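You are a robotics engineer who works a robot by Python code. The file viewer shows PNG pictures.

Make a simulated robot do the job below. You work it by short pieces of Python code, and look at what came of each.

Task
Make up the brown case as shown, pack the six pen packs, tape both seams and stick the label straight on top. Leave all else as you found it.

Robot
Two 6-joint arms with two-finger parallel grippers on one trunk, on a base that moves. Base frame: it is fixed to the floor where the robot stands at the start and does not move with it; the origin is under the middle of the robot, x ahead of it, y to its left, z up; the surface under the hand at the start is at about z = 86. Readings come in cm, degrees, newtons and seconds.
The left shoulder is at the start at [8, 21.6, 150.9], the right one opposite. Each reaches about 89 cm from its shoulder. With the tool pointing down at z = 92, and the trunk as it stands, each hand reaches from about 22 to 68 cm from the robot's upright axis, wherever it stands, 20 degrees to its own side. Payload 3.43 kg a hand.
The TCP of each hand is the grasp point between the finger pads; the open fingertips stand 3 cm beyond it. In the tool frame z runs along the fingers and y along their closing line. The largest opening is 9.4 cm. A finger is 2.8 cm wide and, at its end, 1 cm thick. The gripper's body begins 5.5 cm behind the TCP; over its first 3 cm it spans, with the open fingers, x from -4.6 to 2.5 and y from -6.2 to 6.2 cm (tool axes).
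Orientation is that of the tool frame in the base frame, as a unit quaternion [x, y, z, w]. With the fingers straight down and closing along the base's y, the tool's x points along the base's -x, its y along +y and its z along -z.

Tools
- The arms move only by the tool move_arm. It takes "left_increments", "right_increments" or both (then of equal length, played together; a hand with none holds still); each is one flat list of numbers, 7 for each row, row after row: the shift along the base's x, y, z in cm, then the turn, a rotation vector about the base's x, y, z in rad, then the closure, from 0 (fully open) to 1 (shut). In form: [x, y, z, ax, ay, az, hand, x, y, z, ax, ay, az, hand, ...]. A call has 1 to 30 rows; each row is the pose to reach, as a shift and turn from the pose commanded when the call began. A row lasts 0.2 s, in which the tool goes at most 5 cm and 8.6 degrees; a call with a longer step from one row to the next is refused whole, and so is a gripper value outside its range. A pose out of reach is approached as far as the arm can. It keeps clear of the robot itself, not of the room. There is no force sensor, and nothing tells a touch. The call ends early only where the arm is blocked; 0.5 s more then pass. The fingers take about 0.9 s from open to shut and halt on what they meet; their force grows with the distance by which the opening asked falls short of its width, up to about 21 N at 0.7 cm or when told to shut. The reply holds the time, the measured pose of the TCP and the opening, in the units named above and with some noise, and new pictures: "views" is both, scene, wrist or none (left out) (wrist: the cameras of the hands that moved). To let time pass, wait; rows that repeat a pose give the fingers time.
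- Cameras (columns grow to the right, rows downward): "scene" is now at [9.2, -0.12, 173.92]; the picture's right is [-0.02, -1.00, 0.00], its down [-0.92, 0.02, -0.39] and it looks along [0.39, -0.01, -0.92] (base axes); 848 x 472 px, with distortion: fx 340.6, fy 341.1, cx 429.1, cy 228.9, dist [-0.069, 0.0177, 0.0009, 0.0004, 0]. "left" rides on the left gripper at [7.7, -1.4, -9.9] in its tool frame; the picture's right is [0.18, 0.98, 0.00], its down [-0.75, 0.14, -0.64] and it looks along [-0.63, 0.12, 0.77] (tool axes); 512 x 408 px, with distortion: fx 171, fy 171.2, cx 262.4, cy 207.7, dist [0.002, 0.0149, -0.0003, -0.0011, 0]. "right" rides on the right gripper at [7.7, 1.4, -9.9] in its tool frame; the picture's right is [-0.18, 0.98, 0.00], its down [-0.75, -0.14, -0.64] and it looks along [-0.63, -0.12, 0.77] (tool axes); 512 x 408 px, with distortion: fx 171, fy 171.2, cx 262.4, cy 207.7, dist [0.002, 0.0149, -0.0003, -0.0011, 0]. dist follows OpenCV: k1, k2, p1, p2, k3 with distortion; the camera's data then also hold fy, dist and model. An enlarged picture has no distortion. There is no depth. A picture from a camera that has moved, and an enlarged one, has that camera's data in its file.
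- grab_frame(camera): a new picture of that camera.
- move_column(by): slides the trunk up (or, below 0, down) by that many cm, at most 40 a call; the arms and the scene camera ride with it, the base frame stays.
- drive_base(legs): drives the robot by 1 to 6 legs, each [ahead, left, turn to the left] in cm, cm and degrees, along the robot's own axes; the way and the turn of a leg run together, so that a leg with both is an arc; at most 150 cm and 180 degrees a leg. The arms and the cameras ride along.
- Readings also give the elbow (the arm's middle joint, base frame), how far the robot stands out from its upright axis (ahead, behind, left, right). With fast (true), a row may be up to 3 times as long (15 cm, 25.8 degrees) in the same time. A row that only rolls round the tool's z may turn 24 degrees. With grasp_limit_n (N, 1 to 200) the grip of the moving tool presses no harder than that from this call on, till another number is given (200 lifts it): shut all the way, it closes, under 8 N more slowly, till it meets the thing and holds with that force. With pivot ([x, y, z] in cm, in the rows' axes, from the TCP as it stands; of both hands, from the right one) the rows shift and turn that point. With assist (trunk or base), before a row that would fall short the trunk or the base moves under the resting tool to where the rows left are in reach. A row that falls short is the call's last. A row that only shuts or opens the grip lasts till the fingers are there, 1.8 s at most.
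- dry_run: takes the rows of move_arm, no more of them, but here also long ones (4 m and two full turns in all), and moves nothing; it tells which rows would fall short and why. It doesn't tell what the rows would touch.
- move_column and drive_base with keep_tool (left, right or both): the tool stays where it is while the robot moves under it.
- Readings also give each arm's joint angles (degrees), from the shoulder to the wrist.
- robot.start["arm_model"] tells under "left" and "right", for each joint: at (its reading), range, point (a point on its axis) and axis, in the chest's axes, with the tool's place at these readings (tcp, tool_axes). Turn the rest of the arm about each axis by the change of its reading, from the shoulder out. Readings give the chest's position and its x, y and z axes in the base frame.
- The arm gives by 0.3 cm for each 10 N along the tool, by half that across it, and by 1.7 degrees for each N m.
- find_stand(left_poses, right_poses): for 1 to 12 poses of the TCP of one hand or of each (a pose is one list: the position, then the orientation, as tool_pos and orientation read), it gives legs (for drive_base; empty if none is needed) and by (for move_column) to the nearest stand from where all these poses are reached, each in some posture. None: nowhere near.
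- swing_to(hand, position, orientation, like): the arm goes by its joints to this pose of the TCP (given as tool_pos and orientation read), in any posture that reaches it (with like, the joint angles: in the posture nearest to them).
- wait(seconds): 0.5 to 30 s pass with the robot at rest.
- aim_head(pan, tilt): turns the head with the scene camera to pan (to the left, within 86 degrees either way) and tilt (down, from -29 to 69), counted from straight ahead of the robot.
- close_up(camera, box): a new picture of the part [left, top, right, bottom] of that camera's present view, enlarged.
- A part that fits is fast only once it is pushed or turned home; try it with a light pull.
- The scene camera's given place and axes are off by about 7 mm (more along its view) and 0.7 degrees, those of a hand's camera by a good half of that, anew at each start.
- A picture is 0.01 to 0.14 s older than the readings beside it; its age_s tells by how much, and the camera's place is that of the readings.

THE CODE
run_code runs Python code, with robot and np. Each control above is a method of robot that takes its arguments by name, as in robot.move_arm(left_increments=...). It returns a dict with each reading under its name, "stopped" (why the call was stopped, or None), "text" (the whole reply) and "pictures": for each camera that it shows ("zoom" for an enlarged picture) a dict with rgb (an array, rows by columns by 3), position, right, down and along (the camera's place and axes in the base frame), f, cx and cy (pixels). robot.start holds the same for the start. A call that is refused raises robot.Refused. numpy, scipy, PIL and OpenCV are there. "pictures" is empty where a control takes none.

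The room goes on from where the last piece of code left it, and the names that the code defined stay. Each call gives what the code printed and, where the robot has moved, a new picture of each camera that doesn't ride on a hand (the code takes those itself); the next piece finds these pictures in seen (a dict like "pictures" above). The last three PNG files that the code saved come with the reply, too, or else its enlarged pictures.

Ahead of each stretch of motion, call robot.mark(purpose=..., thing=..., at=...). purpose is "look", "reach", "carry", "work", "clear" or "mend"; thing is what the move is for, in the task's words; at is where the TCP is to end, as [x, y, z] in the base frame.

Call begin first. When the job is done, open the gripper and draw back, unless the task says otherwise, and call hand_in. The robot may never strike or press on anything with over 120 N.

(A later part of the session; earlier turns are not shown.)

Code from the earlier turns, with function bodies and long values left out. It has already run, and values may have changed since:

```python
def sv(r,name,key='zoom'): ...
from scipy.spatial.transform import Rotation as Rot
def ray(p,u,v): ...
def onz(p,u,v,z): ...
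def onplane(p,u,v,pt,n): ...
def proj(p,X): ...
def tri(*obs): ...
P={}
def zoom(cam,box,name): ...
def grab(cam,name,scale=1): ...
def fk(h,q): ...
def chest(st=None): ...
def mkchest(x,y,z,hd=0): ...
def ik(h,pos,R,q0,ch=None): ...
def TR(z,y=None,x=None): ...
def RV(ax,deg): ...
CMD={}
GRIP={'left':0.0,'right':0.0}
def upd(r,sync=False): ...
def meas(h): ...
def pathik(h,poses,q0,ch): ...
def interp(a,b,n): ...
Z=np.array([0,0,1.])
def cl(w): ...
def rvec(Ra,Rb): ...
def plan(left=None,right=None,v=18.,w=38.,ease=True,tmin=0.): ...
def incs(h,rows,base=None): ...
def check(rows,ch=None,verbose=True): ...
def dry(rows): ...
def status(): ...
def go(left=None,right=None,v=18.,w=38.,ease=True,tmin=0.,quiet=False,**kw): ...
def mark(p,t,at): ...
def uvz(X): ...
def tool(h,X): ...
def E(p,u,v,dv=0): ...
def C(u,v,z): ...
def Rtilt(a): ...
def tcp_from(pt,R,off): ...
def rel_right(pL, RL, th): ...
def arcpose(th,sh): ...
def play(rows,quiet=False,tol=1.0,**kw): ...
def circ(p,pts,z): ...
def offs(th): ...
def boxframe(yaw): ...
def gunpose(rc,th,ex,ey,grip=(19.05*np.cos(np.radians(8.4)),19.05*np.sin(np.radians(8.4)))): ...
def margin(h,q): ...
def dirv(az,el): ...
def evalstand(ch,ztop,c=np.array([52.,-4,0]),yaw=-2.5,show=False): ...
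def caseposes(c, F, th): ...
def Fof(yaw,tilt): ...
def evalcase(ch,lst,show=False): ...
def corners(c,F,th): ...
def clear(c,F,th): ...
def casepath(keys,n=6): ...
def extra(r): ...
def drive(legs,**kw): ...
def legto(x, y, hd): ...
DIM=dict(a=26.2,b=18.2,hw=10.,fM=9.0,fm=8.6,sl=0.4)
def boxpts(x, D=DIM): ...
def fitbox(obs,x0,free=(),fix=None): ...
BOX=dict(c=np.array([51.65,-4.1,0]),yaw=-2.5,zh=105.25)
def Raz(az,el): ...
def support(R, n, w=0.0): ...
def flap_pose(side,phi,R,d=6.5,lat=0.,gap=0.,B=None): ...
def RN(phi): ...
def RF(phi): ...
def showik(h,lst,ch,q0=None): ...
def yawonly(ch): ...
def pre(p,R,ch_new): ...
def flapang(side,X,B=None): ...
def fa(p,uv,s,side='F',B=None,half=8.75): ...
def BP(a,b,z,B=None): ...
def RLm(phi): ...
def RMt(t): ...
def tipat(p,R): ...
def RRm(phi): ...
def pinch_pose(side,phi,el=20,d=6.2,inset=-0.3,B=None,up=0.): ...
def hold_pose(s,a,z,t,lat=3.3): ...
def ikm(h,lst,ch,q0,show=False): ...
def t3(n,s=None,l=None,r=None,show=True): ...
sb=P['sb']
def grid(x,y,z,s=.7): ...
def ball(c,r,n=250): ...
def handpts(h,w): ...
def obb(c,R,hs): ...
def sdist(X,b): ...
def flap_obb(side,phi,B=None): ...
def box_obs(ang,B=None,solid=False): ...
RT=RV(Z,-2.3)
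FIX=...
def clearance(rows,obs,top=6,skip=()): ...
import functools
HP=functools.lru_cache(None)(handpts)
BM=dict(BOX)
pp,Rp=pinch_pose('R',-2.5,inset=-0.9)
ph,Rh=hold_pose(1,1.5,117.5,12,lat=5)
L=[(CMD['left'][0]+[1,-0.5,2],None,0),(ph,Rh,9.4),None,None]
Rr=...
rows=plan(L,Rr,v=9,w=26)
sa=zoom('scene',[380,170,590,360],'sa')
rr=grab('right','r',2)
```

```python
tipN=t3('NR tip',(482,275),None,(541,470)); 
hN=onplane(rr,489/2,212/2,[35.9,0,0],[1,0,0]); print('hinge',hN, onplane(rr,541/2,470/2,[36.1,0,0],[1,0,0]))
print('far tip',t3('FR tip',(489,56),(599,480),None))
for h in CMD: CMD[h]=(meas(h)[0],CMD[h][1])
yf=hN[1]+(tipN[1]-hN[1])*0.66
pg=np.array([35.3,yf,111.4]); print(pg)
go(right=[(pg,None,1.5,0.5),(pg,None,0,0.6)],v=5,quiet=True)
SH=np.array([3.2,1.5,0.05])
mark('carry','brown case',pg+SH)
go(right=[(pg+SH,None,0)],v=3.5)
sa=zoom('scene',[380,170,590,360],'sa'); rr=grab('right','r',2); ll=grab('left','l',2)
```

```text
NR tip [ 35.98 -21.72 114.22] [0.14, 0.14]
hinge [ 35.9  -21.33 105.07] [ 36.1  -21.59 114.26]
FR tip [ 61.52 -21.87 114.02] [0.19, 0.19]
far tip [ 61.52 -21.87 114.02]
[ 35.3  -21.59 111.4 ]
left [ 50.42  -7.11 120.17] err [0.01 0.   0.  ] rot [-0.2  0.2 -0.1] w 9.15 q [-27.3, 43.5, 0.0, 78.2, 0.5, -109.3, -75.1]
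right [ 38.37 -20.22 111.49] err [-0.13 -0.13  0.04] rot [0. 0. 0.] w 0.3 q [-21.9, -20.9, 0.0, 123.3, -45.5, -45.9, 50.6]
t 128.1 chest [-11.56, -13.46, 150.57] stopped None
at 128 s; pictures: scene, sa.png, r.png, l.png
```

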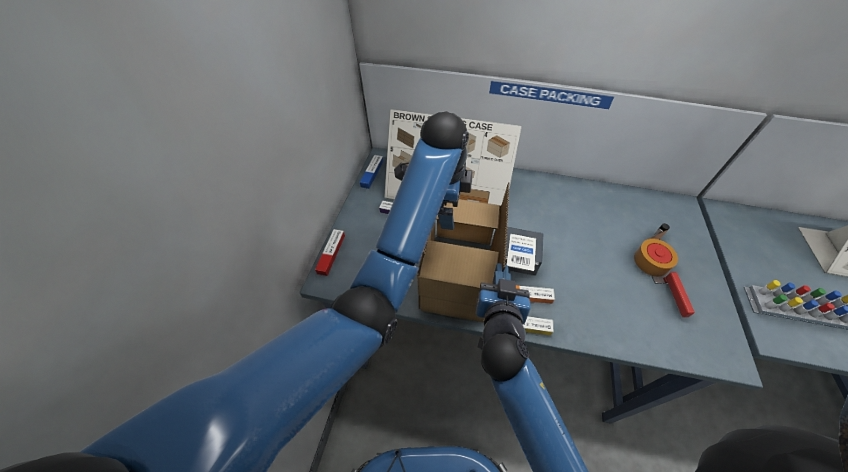

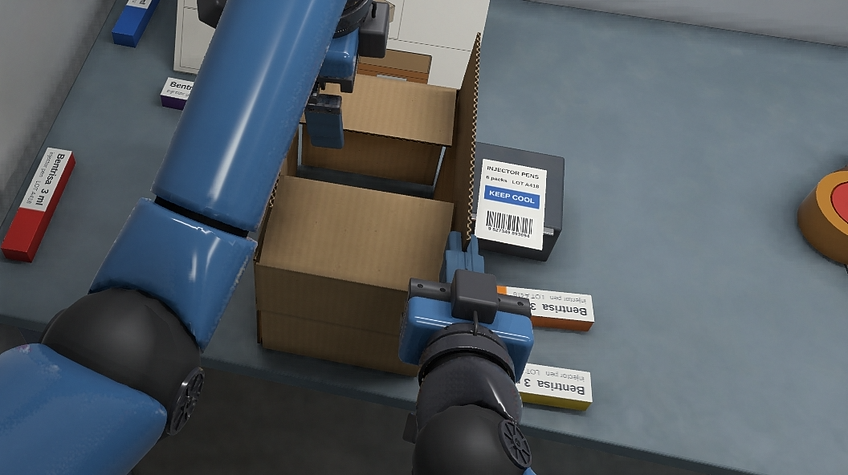

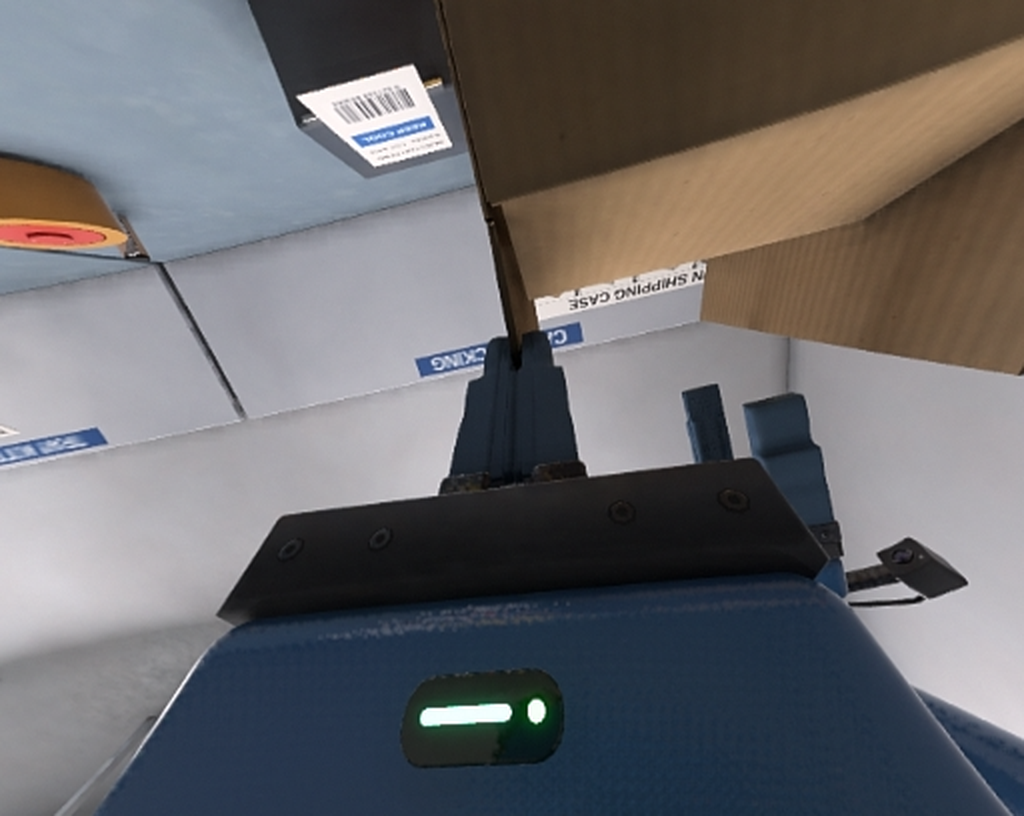

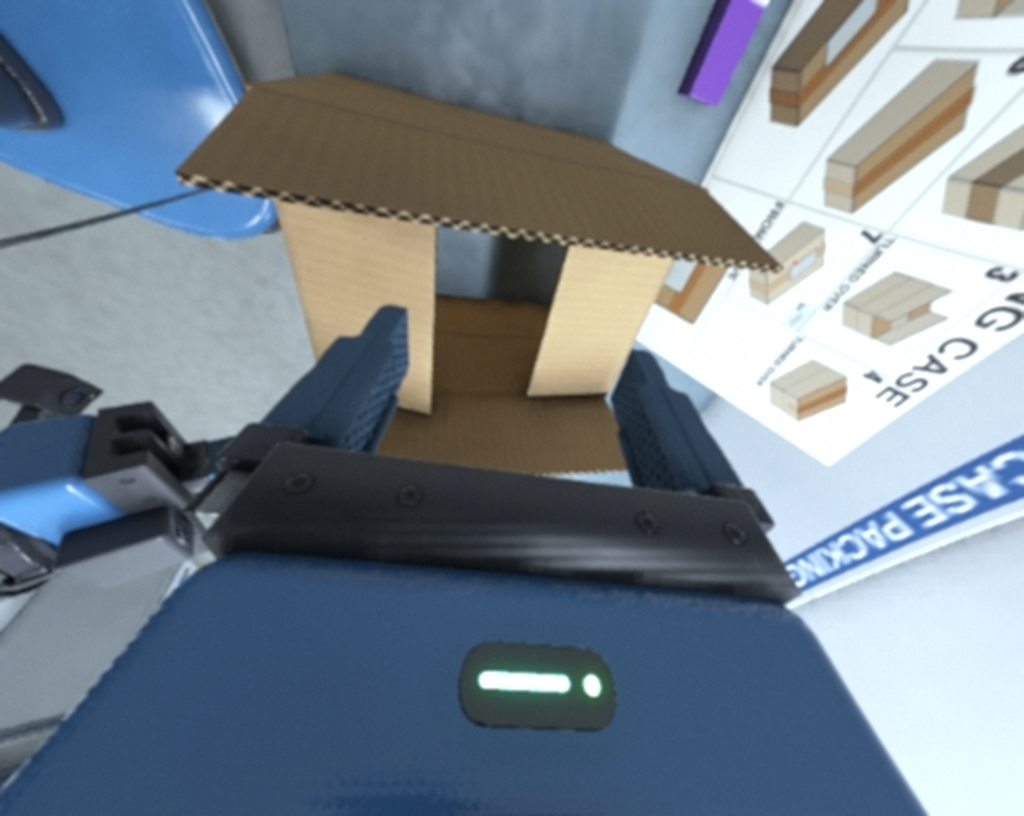

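```python
t3('FR tip',(478,33),(626,470)); t3('NL hinge',(256,262),(246,87)); t3('near minor L',(285,176),None,(862,220)); t3('near minor R',(454,203),(431,414),(535,297)); t3('far minor R',(452,146),(528,395)); t3('far hinge R',(458,89),(606,395))
print('hinge NR',onplane(rr,493/2,216/2,[39.0,0,0],[1,0,0]),onplane(rr,498/2,205/2,[38.9,0,0],[1,0,0]))
print('L tips',onz(ll,178/2,178/2,114.2),onz(ll,780/2,268/2,114.2))
print('bottom',onz(sa,262,349,86.45),onz(sa,410,375,86.45))
```

```text
FR tip [ 63.89 -20.59 114.28] [0.55, 0.55]
NL hinge [ 39.34  -1.6  104.63] [0.24, 0.24]
near minor L [ 47.41  -3.07 108.03] [0.27, 0.27]
near minor R [ 47.32 -19.72 107.83] [0.31, 0.1, 0.23]
far minor R [ 56.4  -19.73 105.29] [0.13, 0.13]
far hinge R [ 65.11 -20.06 104.81] [0.17, 0.17]
hinge NR [ 39.   -19.96 105.05] [ 38.9  -19.72 104.81]
L tips [ 39.79  -2.91 114.2 ] [ 64.74  -3.   114.2 ]
bottom [38.72 -2.19 86.45] [ 38.52 -19.    86.45]
at 128 s; pictures: none, as the robot has not moved
```

```python
BOX.update(c=np.array([52.1,-10.95,0]),yaw=-0.4,zh=104.85); BM=dict(BOX); BM['zh']=105.15
ex,ey=boxframe(BOX['yaw'])
L=[(*hold_pose(1,a,z,t),9.4,tm) for a,z,t,tm in((-0.8,109.3,5,0),(-0.1,107.0,2,.4),(0,104.3,0,.6))]
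rows=plan(left=L,v=10); r=dry(rows); clearance(rows,{**box_obs(dict(L=8,R=0)),**FIX},3)
mark('work','short flaps of the case',L[-1][0])
play(rows)
def about(p,R,H,ax,deg): M=RV(ax,deg); return H+M@(p-H),M@R
HR=np.array([39.0,-19.93,105.15]); p0,R0=CMD['right'][0]+[-0.1,-0.1,0],CMD['right'][1]
off=CMD['right'][0]-p0
Rr=[]
for a in (8,16,24,32,40,48,57):
    p,R=about(p0,R0,HR,ex,-a); Rr.append((p+off+Z*0.1*a/57,R,0))
rows=plan(right=Rr,v=5,w=22); check(rows); r=dry(rows)
ll=grab('left','l',2); sa=zoom('scene',[380,170,590,360],'sa')
```

```text
every row is in reach
  clear ('left', 'body', 'fL') (1.3, 10)
  clear ('left', 'finger', 'fL') (2.5, 8)
  clear ('left', 'cam', 'fL') (3.6, 10)
left [ 52.11  -7.58 107.22] err [-0.01 -0.11 -0.02] rot [ 0.4 -0.2 -0. ] w 9.41 q [-26.5, 51.1, 0.0, 40.3, 3.0, -90.5, -75.8]
right [ 38.39 -20.23 111.47] err [-0.11 -0.14  0.02] rot [-0.  -0.1  0.3] w 0.3 q [-21.9, -20.9, 0.0, 123.1, -45.7, -45.8, 50.7]
t 130.5 chest [-11.58, -13.46, 150.57] stopped None
right rows 15 err 0.0 maxstep 2.7 
  min [-40. -21.   0. 103. -76. -71.  25.] max [-23.  -8.   0. 123. -47. -47.  51.] end [-40.  -8.   0. 103. -76. -71.  25.]
every row is in reach
at 131 s; pictures: scene, l.png, sa.png
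```

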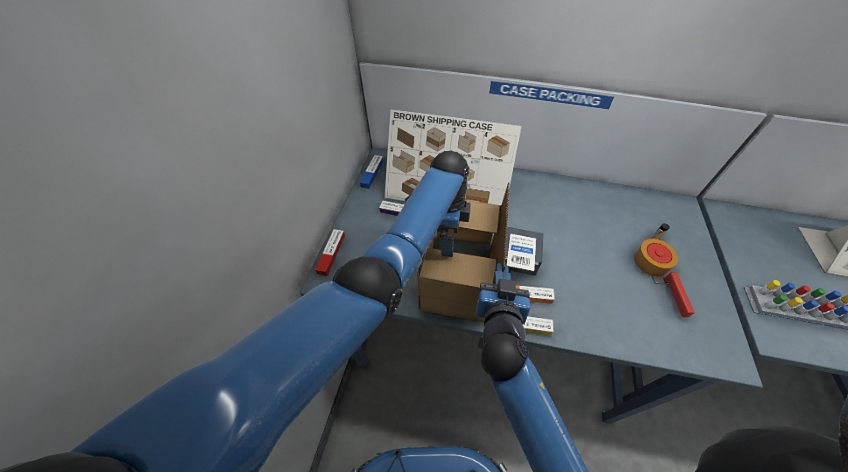

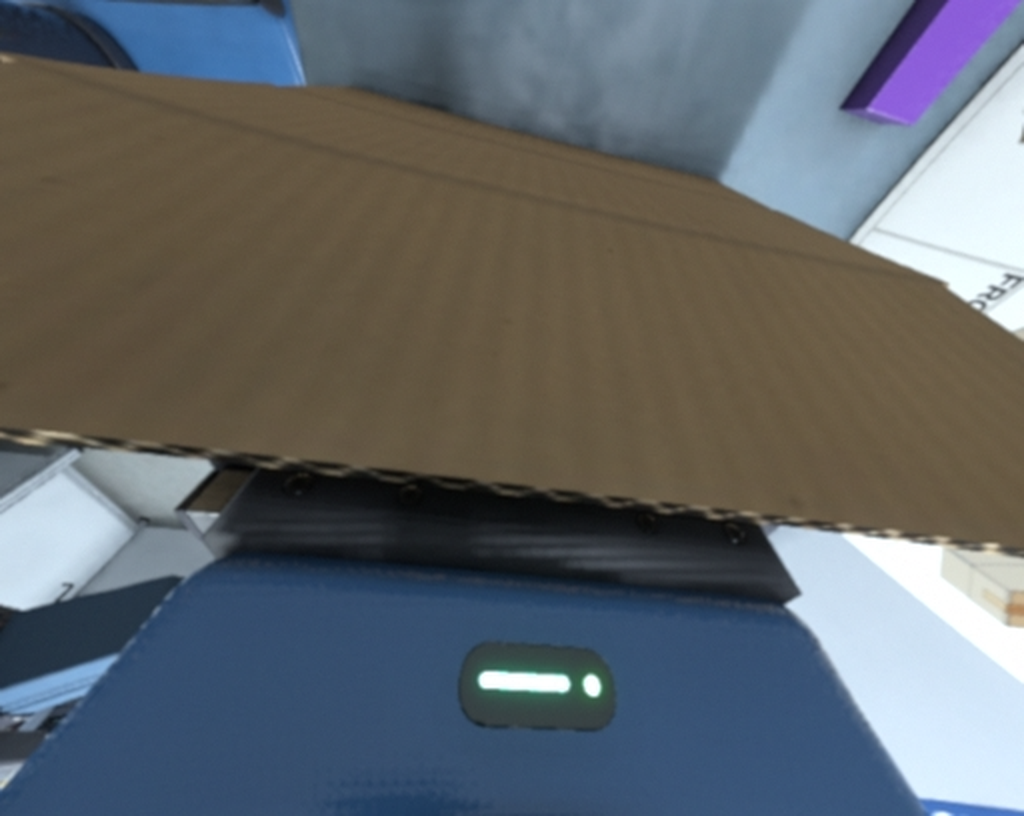

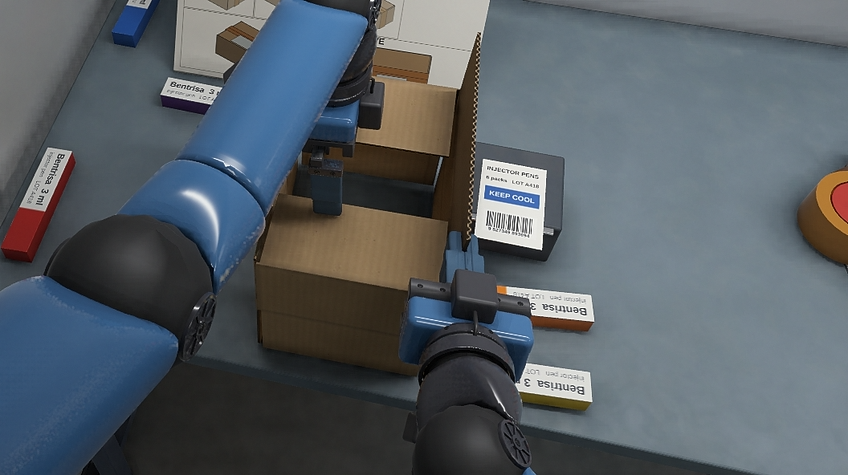

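```python
mark('work','long flaps of the case',Rr[-1][0])
play(rows)
sa=zoom('scene',[380,170,590,360],'sa'); rr=grab('right','r',2)
```

```text
left [ 52.11  -7.53 107.23] err [-0.01 -0.06 -0.01] rot [0.  0.3 0.1] w 9.41 q [-26.3, 51.6, 0.0, 39.5, 3.5, -90.5, -76.0]
right [ 38.48 -14.84 108.85] err [-0.06 -0.16 -0.05] rot [ 0.4 -0.1 -0.1] w 0.29 q [-40.2, -8.5, 0.0, 103.4, -75.7, -70.5, 24.7]
t 134.1 chest [-11.6, -13.46, 150.57] stopped None
at 134 s; pictures: scene, sa.png, r.png
```

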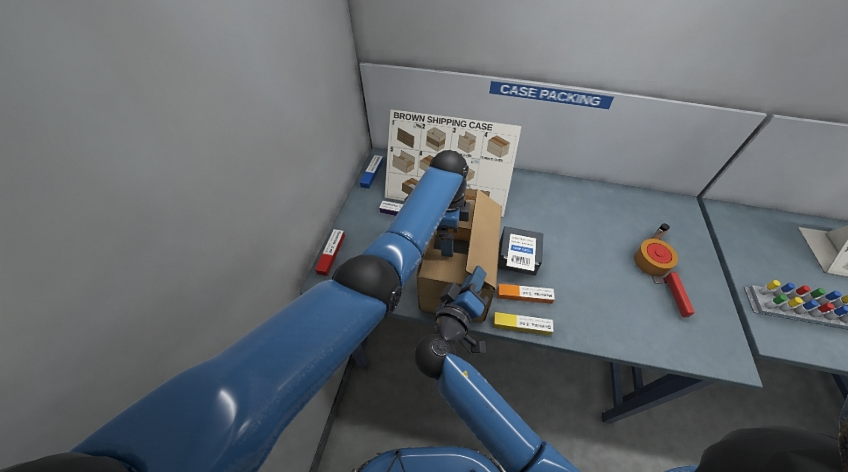

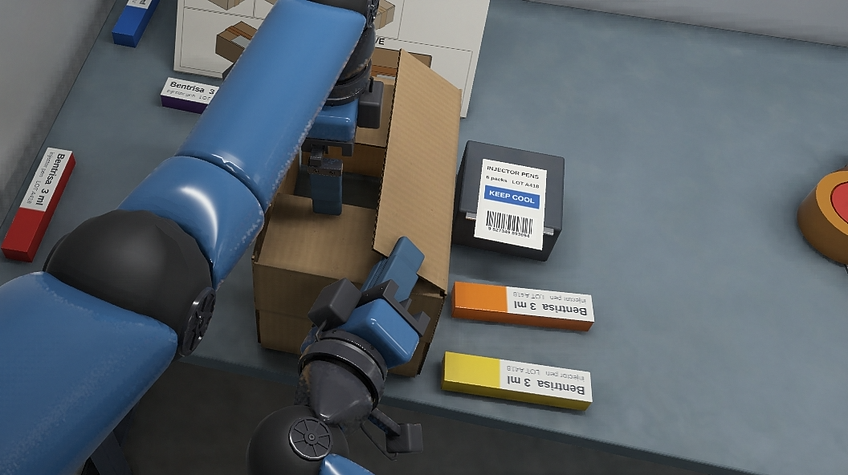

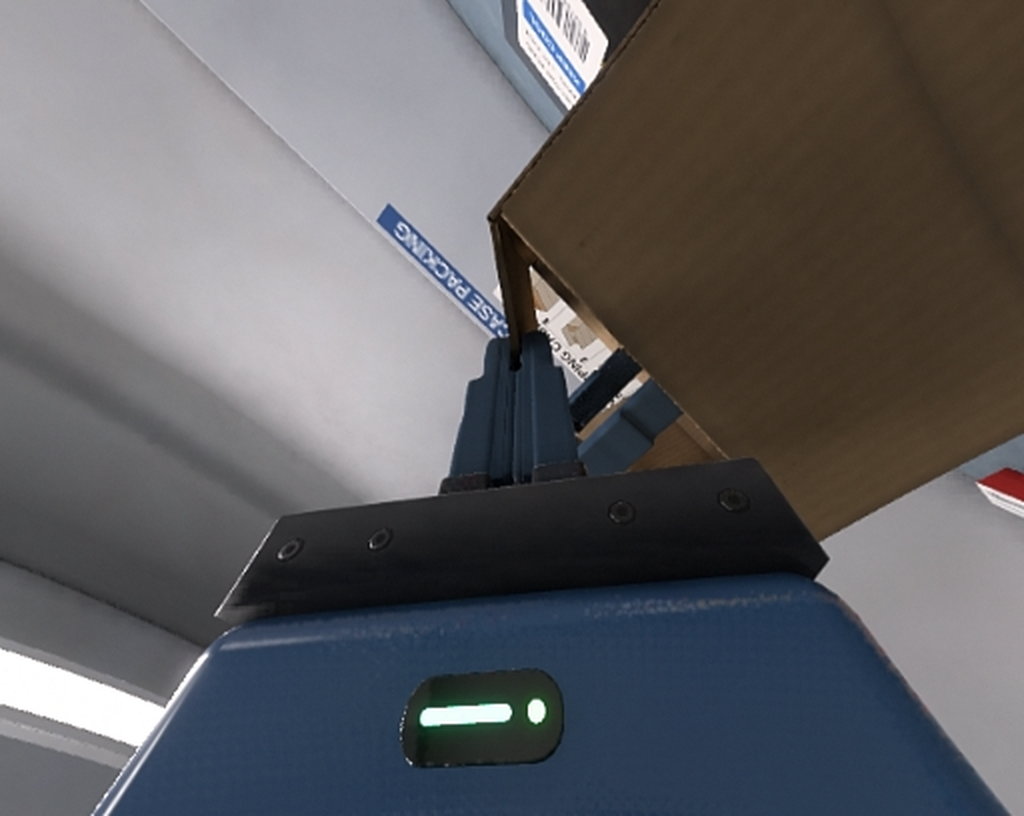

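```python
pl=CMD['left'][0]
L=[(pl+[0,0,1.5],None,9.0,0.4),(pl+[0,0.3,11.8],hold_pose(1,0,0,10)[1],4.0),(np.array([49.5,0.5,120.]),Raz(-65,60),0),(flap_pose('L',4,RLm(0),d=9.5,lat=-2,gap=2.0,B=BM),RLm(0),0),(flap_pose('L',6,RLm(0),d=7,lat=-2,gap=1.0,B=BM),RLm(0),0)]
rows=plan(left=L,v=12,w=32); check(rows); r=dry(rows); clearance(rows,{**box_obs(dict(L=8,R=55),BM),**FIX},4)
L2=[(flap_pose('L',f,RLm(f),d=7,lat=-2,B=BM),RLm(f),0) for f in (8,20,32,44,56,68,78,85)]
if 'every row' in r['text']:
    mark('reach','long flaps of the case',L[-1][0]); play(rows,quiet=True)
    CMD['left']=(meas('left')[0],CMD['left'][1])
    mark('work','long flaps of the case',L2[-1][0]); go(left=L2,v=5)
    sa=zoom('scene',[380,170,590,360],'sa'); rr=grab('right','r',2); ll=grab('left','l',2)
```

```text
left rows 18 err 0.0 maxstep 7.5 
  min [ -27.   27.    0.   41.    1. -108.  -76.] max [ -8.  51.   0.  89.  34. -90. -50.] end [ -9.  27.   0.  87.  33. -90. -51.]
every row is in reach
  clear ('left', 'finger', 'fL') (1.0, 17)
  clear ('left', 'body', 'fL') (1.3, 0)
  clear ('left', 'body', 'fR') (3.3, 0)
  clear ('left', 'cam', 'fL') (3.4, 0)
left [ 49.87  -7.73 109.19] err [0.02 0.11 0.22] rot [ 0.2 -0.3  0.1] w 0.0 q [-19.0, 26.2, 0.0, 80.2, 29.0, -78.4, -46.7]
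right [ 38.44 -14.97 108.87] err [-0.1  -0.29 -0.03] rot [ 0.  -0.7 -1.1] w 0.35 q [-40.3, -8.1, 0.0, 102.5, -76.8, -71.4, 25.5]
t 141.1 chest [-11.62, -13.47, 150.58] stopped None
at 141 s; pictures: scene, sa.png, r.png, l.png
```

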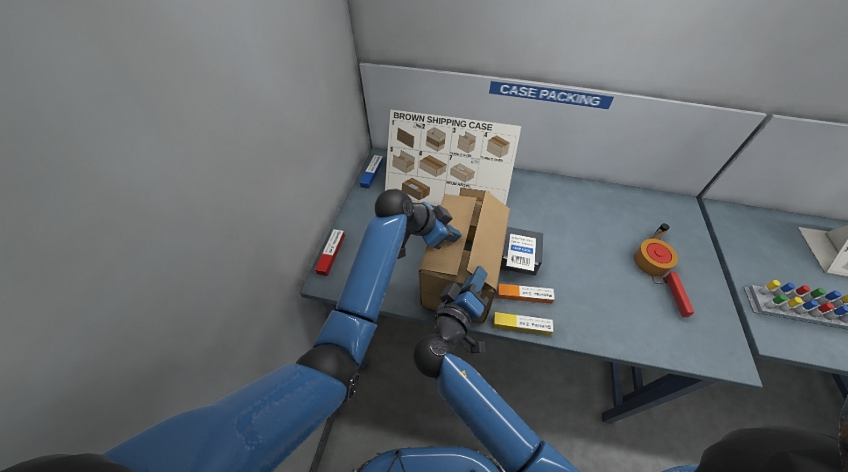

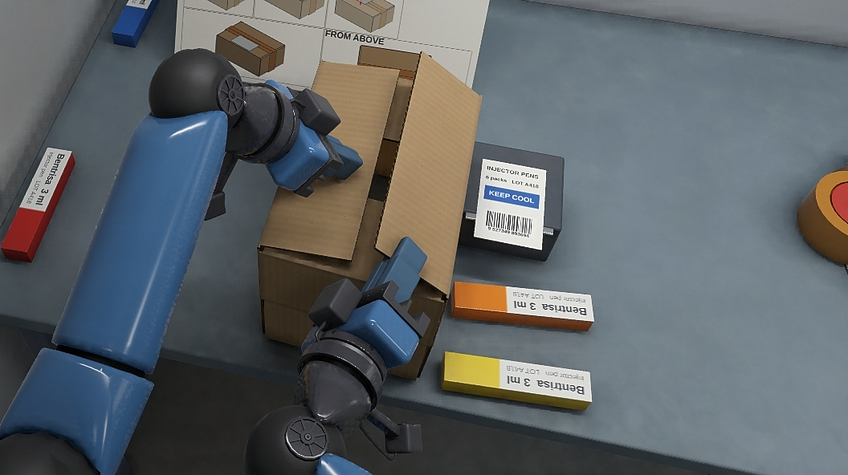

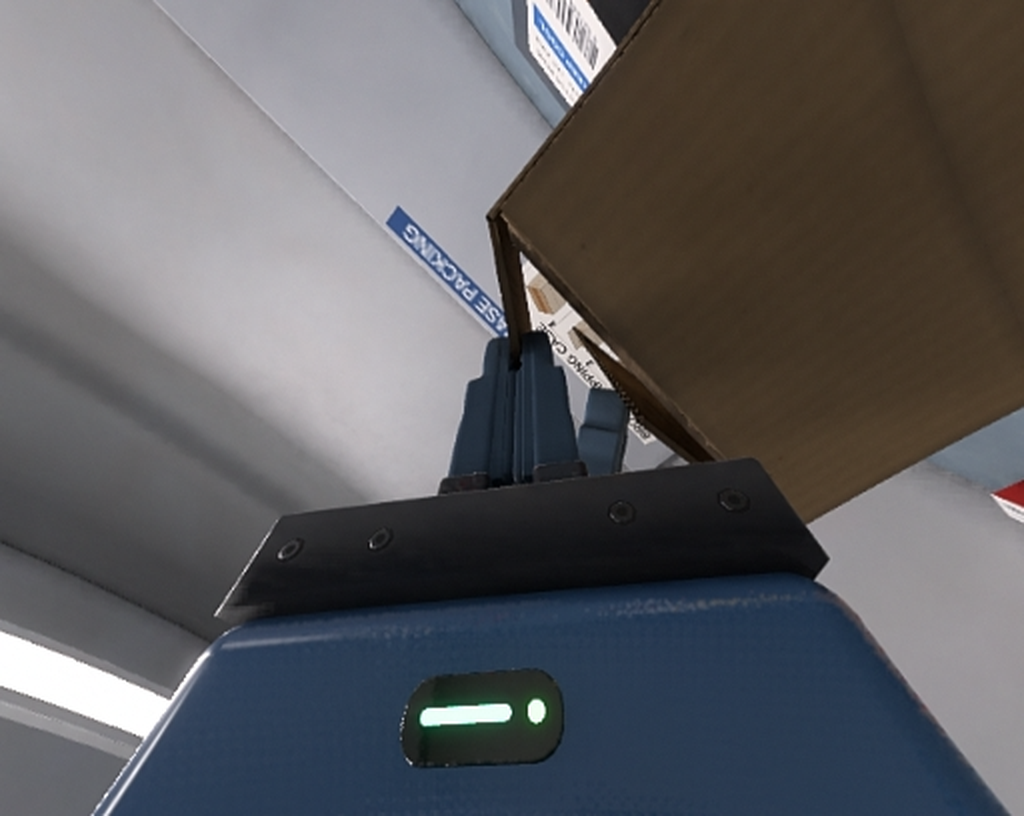

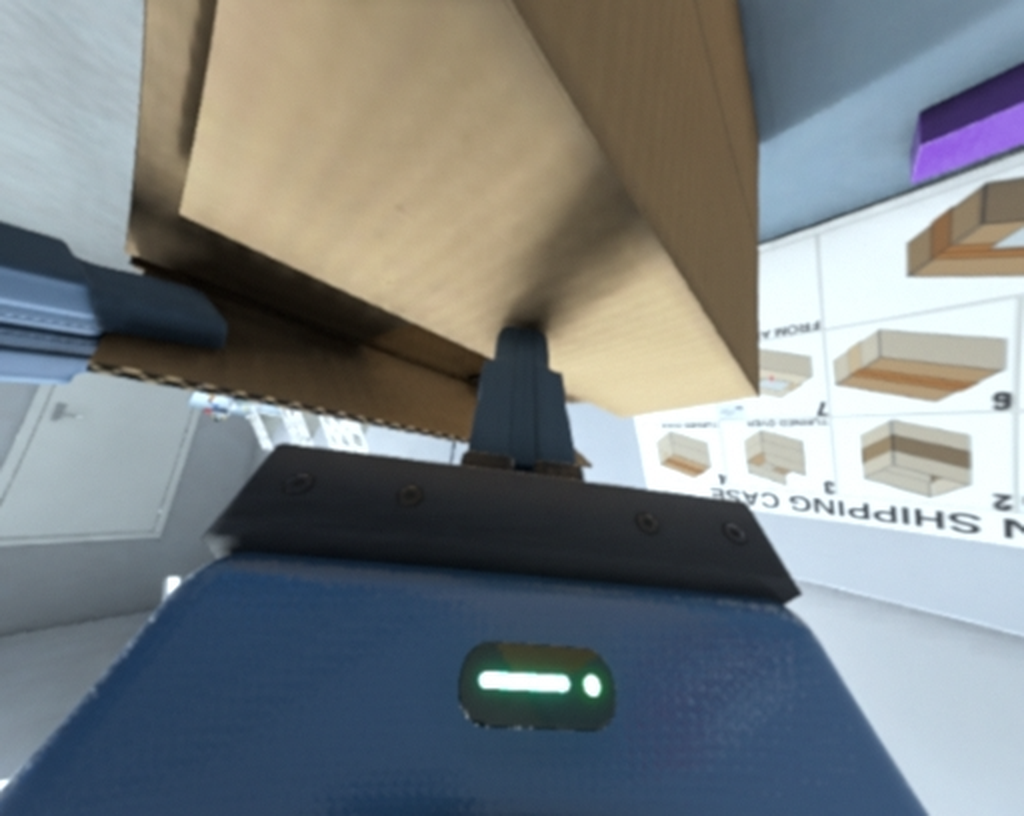

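```python
NLh=onz(sa,259,247,105.2); NRh=t3('NR hinge',(446,296),(131,259),(490,216)); FLh=t3('FL hinge',(322,62),(759,395)); FRh=onz(sa,481,96,105.3)
print(NLh,FRh); t3('L tip near',(350,261),(179,213)); t3('L tip far',(398,70),(625,416))
def setbox(NL,NR,FL,FR):
    c=(NL+NR+FL+FR)/4; a=(FL+FR-NL-NR)/2; b=(NL+FL-NR-FR)/2
    yaw=np.degrees(np.arctan2(a[1],a[0])); sh=np.degrees(np.arctan2(b[0],b[1]))+yaw
    BOX.update(c=c*[1,1,0],yaw=float(yaw)); BM.update(c=BOX['c'],yaw=BOX['yaw']); print('box',c,round(yaw,1),'shear',round(sh,1),'size',np.linalg.norm(a[:2]).round(2),np.linalg.norm(b[:2]).round(2))
    return boxframe(yaw)
ex,ey=setbox(NLh,NRh,FLh,FRh)
pr,Rr0=CMD['right']
Rr=[(pr,None,2.2,0.5),(pr-Rr0[:,2]*3.6,None,2.2),(pr-Rr0[:,2]*4+[1,-6,3.5],RV(ex,35)@RV(Z,10)@Rr0,1.0),(flap_pose('R',0,RRm(0),d=8,lat=-10,gap=2,B=BM),Raz(48,44),0),(flap_pose('R',3,RRm(0),d=7,lat=-2,gap=0.8,B=BM),RRm(0),0)]
rows=plan(right=Rr,v=11,w=30); check(rows); r=dry(rows); clearance(rows,{**box_obs(dict(L=84,R=15),BM),**FIX},4)
```

```text
NR hinge [ 38.28 -20.12 104.98] [0.33, 0.51, 0.28]
FL hinge [ 66.99  -4.31 104.69] [0.01, 0.01]
[ 40.75  -1.9  105.2 ] [ 64.25 -22.67 105.3 ]
L tip near [ 40.07 -10.81 106.09] [0.11, 0.11]
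L tip far [ 65.97 -13.24 105.86] [0.13, 0.13]
box [ 52.57 -12.25 105.04] -5.4 shear 2.7 size 26.22 18.47
right rows 25 err 0.0 maxstep 20.7 
  min [-46. -26.   0. 103. -77. -98. -52.] max [ 18.  14.   0. 133.  36. -38.  46.] end [ 16.  14.   0. 106.  36. -98. -52.]
every row is in reach
  clear ('right', 'finger', 'fR') (0.0, 11)
  clear ('right', 'finger', 'wN') (1.0, 3)
  clear ('right', 'finger', 'fL') (2.2, 2)
  clear ('right', 'finger', 'wR') (4.3, 1)
at 141 s; pictures: scene
```

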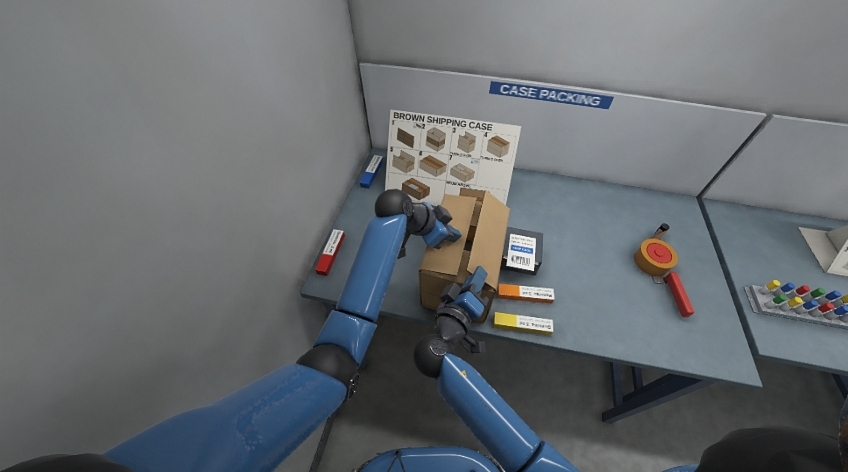

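```python
Rr=[(pr,None,1.8,0.5),(pr-Rr0[:,2]*3.6,None,1.8),(pr-Rr0[:,2]*3.8+[0,-9.5,2.5],RV(ex,35)@RV(Z,14)@Rr0,0.6),(flap_pose('R',0,RRm(0),d=7.5,lat=-10,gap=2,B=BM),Raz(48,44),0),(flap_pose('R',3,RRm(0),d=7,lat=-2,gap=0.8,B=BM),RRm(0),0)]
rows=plan(right=Rr,v=10,w=26); check(rows); r=dry(rows); o=clearance(rows,{**box_obs(dict(L=84,R=15),BM),**FIX},3)
R2=[(flap_pose('R',f,RRm(f),d=6.6,lat=-2,B=BM),RRm(f),0) for f in (14,28,42,56,68,78,85)]
if 'every row' in r['text'] and min(v[0] for v in o.values())>0.5:
    mark('reach','long flaps of the case',Rr[-1][0]); play(rows,quiet=True)
    CMD['right']=(meas('right')[0],CMD['right'][1])
    sb=zoom('scene',[380,170,590,360],'sb')
    rows=plan(right=R2,v=5); dry(rows)
```

```text
right rows 28 err 0.0 maxstep 24.9 
  min [-45. -31.   0. 103. -76. -98. -52.] max [ 18.  14.   0. 132.  36. -25.  49.] end [ 16.  14.   0. 106.  36. -98. -52.]
every row is in reach
  clear ('right', 'finger', 'fR') (0.8, 7)
  clear ('right', 'finger', 'wN') (1.1, 3)
  clear ('right', 'finger', 'fL') (2.2, 2)
every row is in reach
at 148 s; pictures: scene, sb.png
```

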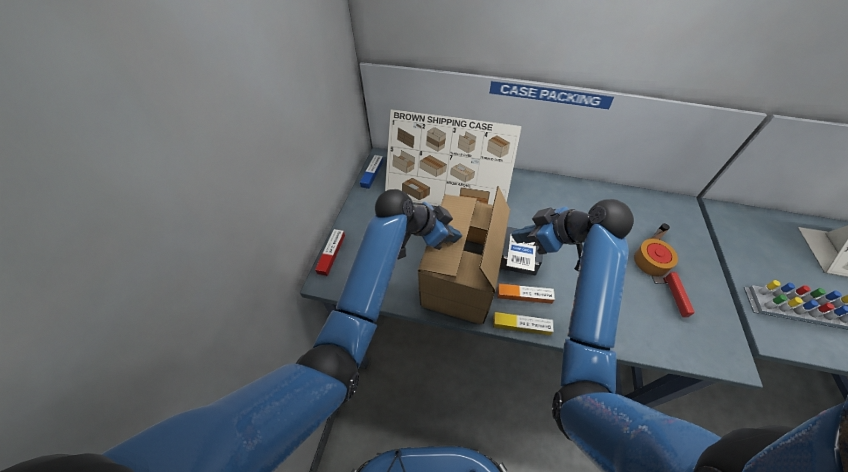

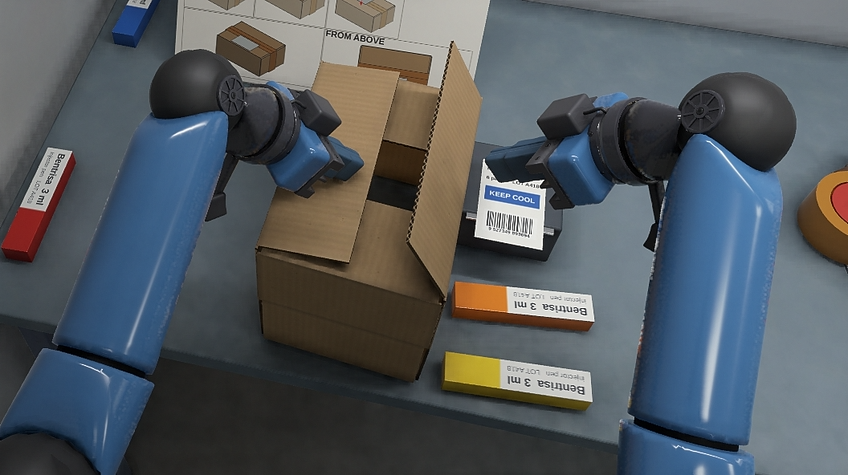

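```python
mark('work','long flaps of the case',R2[-1][0])
play(rows)
sa=zoom('scene',[380,170,590,360],'sa'); rr=grab('right','r',2); ll=grab('left','l',2)
```

```text
left [ 49.78  -7.93 109.07] err [-0.07 -0.09  0.1 ] rot [-0.1 -0.2  0.1] w 0.0 q [-19.0, 26.1, 0.0, 80.1, 29.2, -78.4, -46.7]
right [ 49.97 -15.86 109.18] err [-0.1  -0.33  0.24] rot [ 0.2 -0.7 -0.2] w 0.0 q [4.3, 13.9, 0.0, 98.6, 30.6, -85.3, -47.2]
t 150.7 chest [-11.77, -13.51, 150.42] stopped None
at 151 s; pictures: scene, sa.png, r.png, l.png
```

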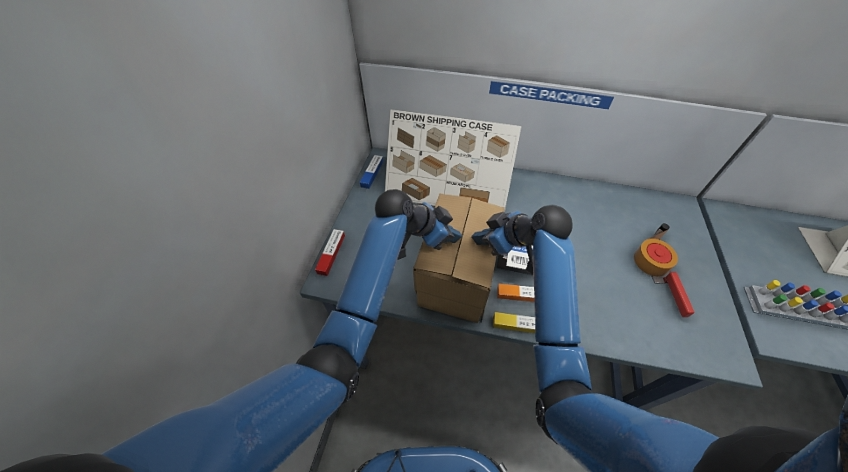

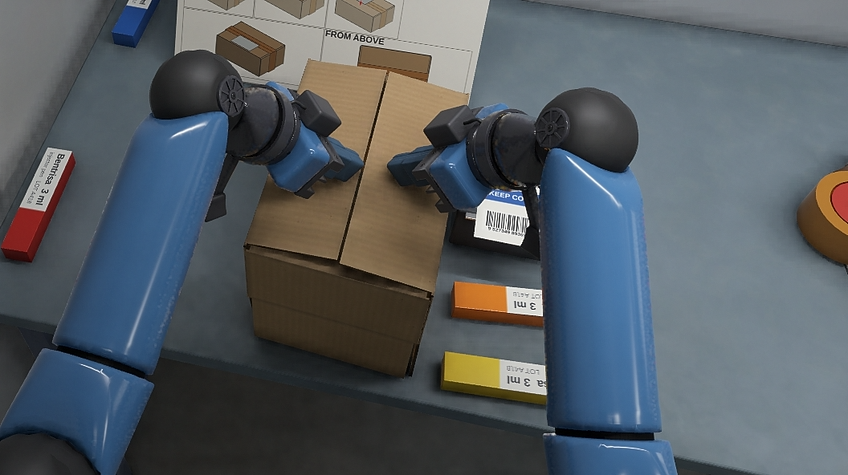

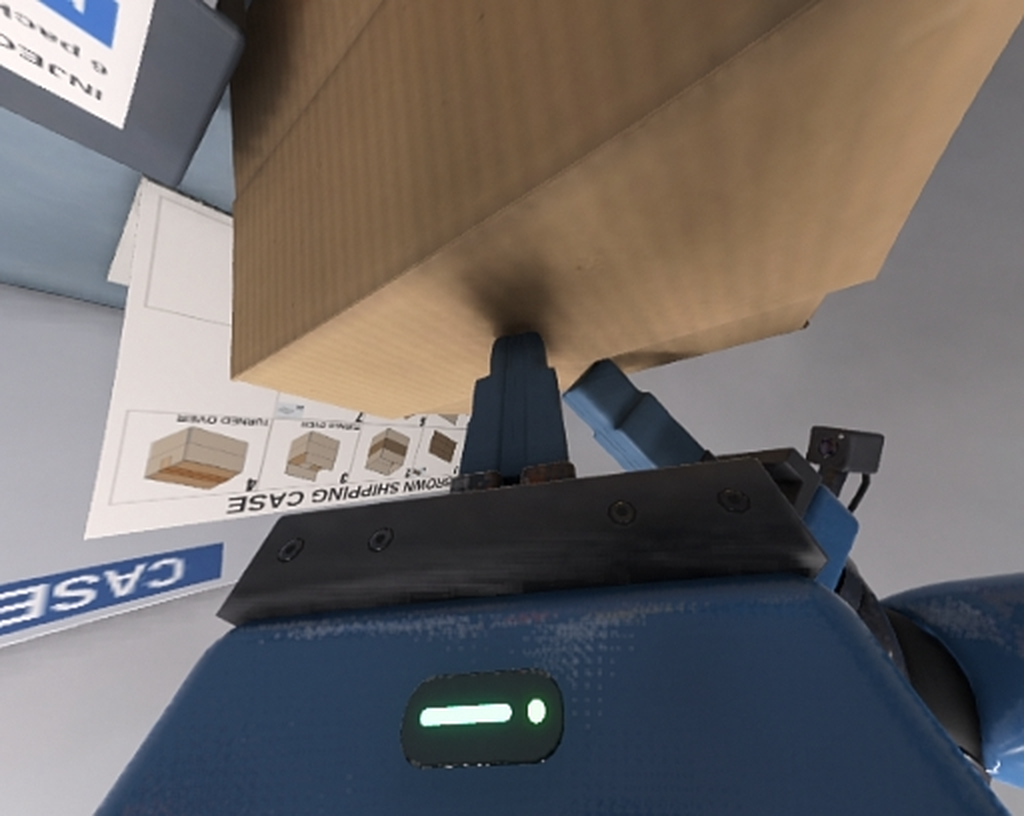

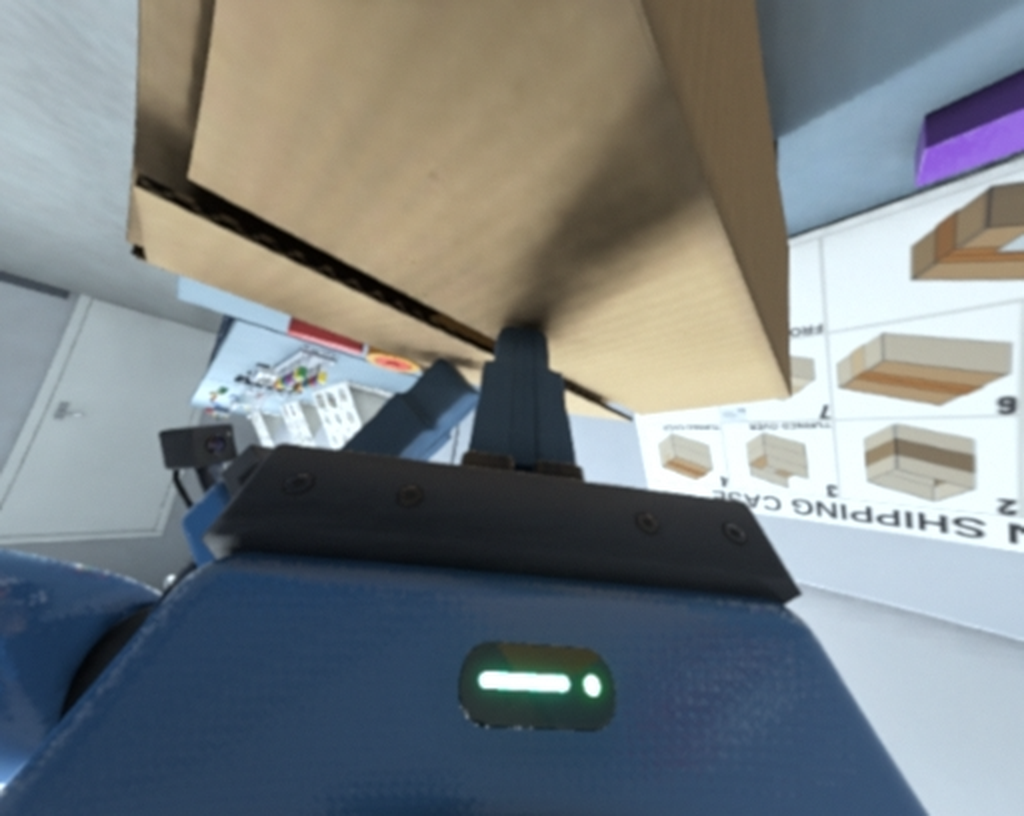

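```python
NLh=t3('NL',(245,244),None,(808,324)); NRh=t3('NR',(432,293),(136,249)); FLh=t3('FL',(308,59),(789,395)); FRh=t3('FR',(467,93),None,(232,378))
t3('L tip near',(337,259),(188,178),(826,293)); t3('R tip near',(338,264),(140,187),(876,278)); t3('R tip far',(388,71),None,(405,418))
print(onz(sa,256,338,86.45),onz(sa,404,377,86.45),onz(sa,411,376,86.05))
ex,ey=setbox(NLh,NRh,FLh,onz(sa,467,93,105.2))
pl,pr=CMD['left'][0],CMD['right'][0]
L=[(pl+ey*0.8+Z*2.2,None,0),(pl+ey*2.8+Z*5,None,0),(pl+ey*7+Z*8,None,0)]
Rr=[(pr-ey*0.3+Z*2.2,None,0),(pr-ey*1.8+Z*5,None,0),(pr-ey*6+Z*8,None,0)]
rows=plan(L,Rr,v=6); r=dry(rows)
mark('clear','long flaps of the case',Rr[-1][0]); play(rows)
sa=zoom('scene',[380,170,590,360],'sa'); rr=grab('right','r',2); ll=grab('left','l',2)
```

```text
NL [ 40.82  -0.5  105.28] [0.01, 0.01]
NR [ 38.46 -18.78 104.93] [0.29, 0.29]
FL [ 66.78  -2.82 105.02] [0.15, 0.15]
FR [ 64.39 -21.17 105.41] [0.08, 0.08]
L tip near [ 40.34  -9.33 106.33] [0.37, 0.33, 0.57]
R tip near [ 39.49  -9.68 106.68] [0.17, 0.08, 0.2]
R tip far [ 64.29 -11.87 107.11] [0.25, 0.25]
[39.9  -1.28 86.45] [ 38.15 -18.4   86.45] [ 38.58 -19.19  86.05]
box [ 52.65 -10.8  105.11] -5.1 shear 2.1 size 26.12 18.44
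every row is in reach
left [ 50.38  -0.87 117.02] err [-0.09 -0.    0.05] rot [-0.1 -0.  -0.1] w 0.0 q [-11.2, 30.2, 0.0, 88.0, 32.2, -92.5, -46.8]
right [ 49.42 -21.73 116.91] err [-0.12 -0.23 -0.03] rot [ 0.2  0.  -0.1] w 0.0 q [12.2, 17.3, 0.0, 108.7, 34.8, -100.9, -45.6]
t 153.5 chest [-11.59, -13.57, 150.46] stopped None
at 153 s; pictures: scene, sa.png, r.png, l.png
```

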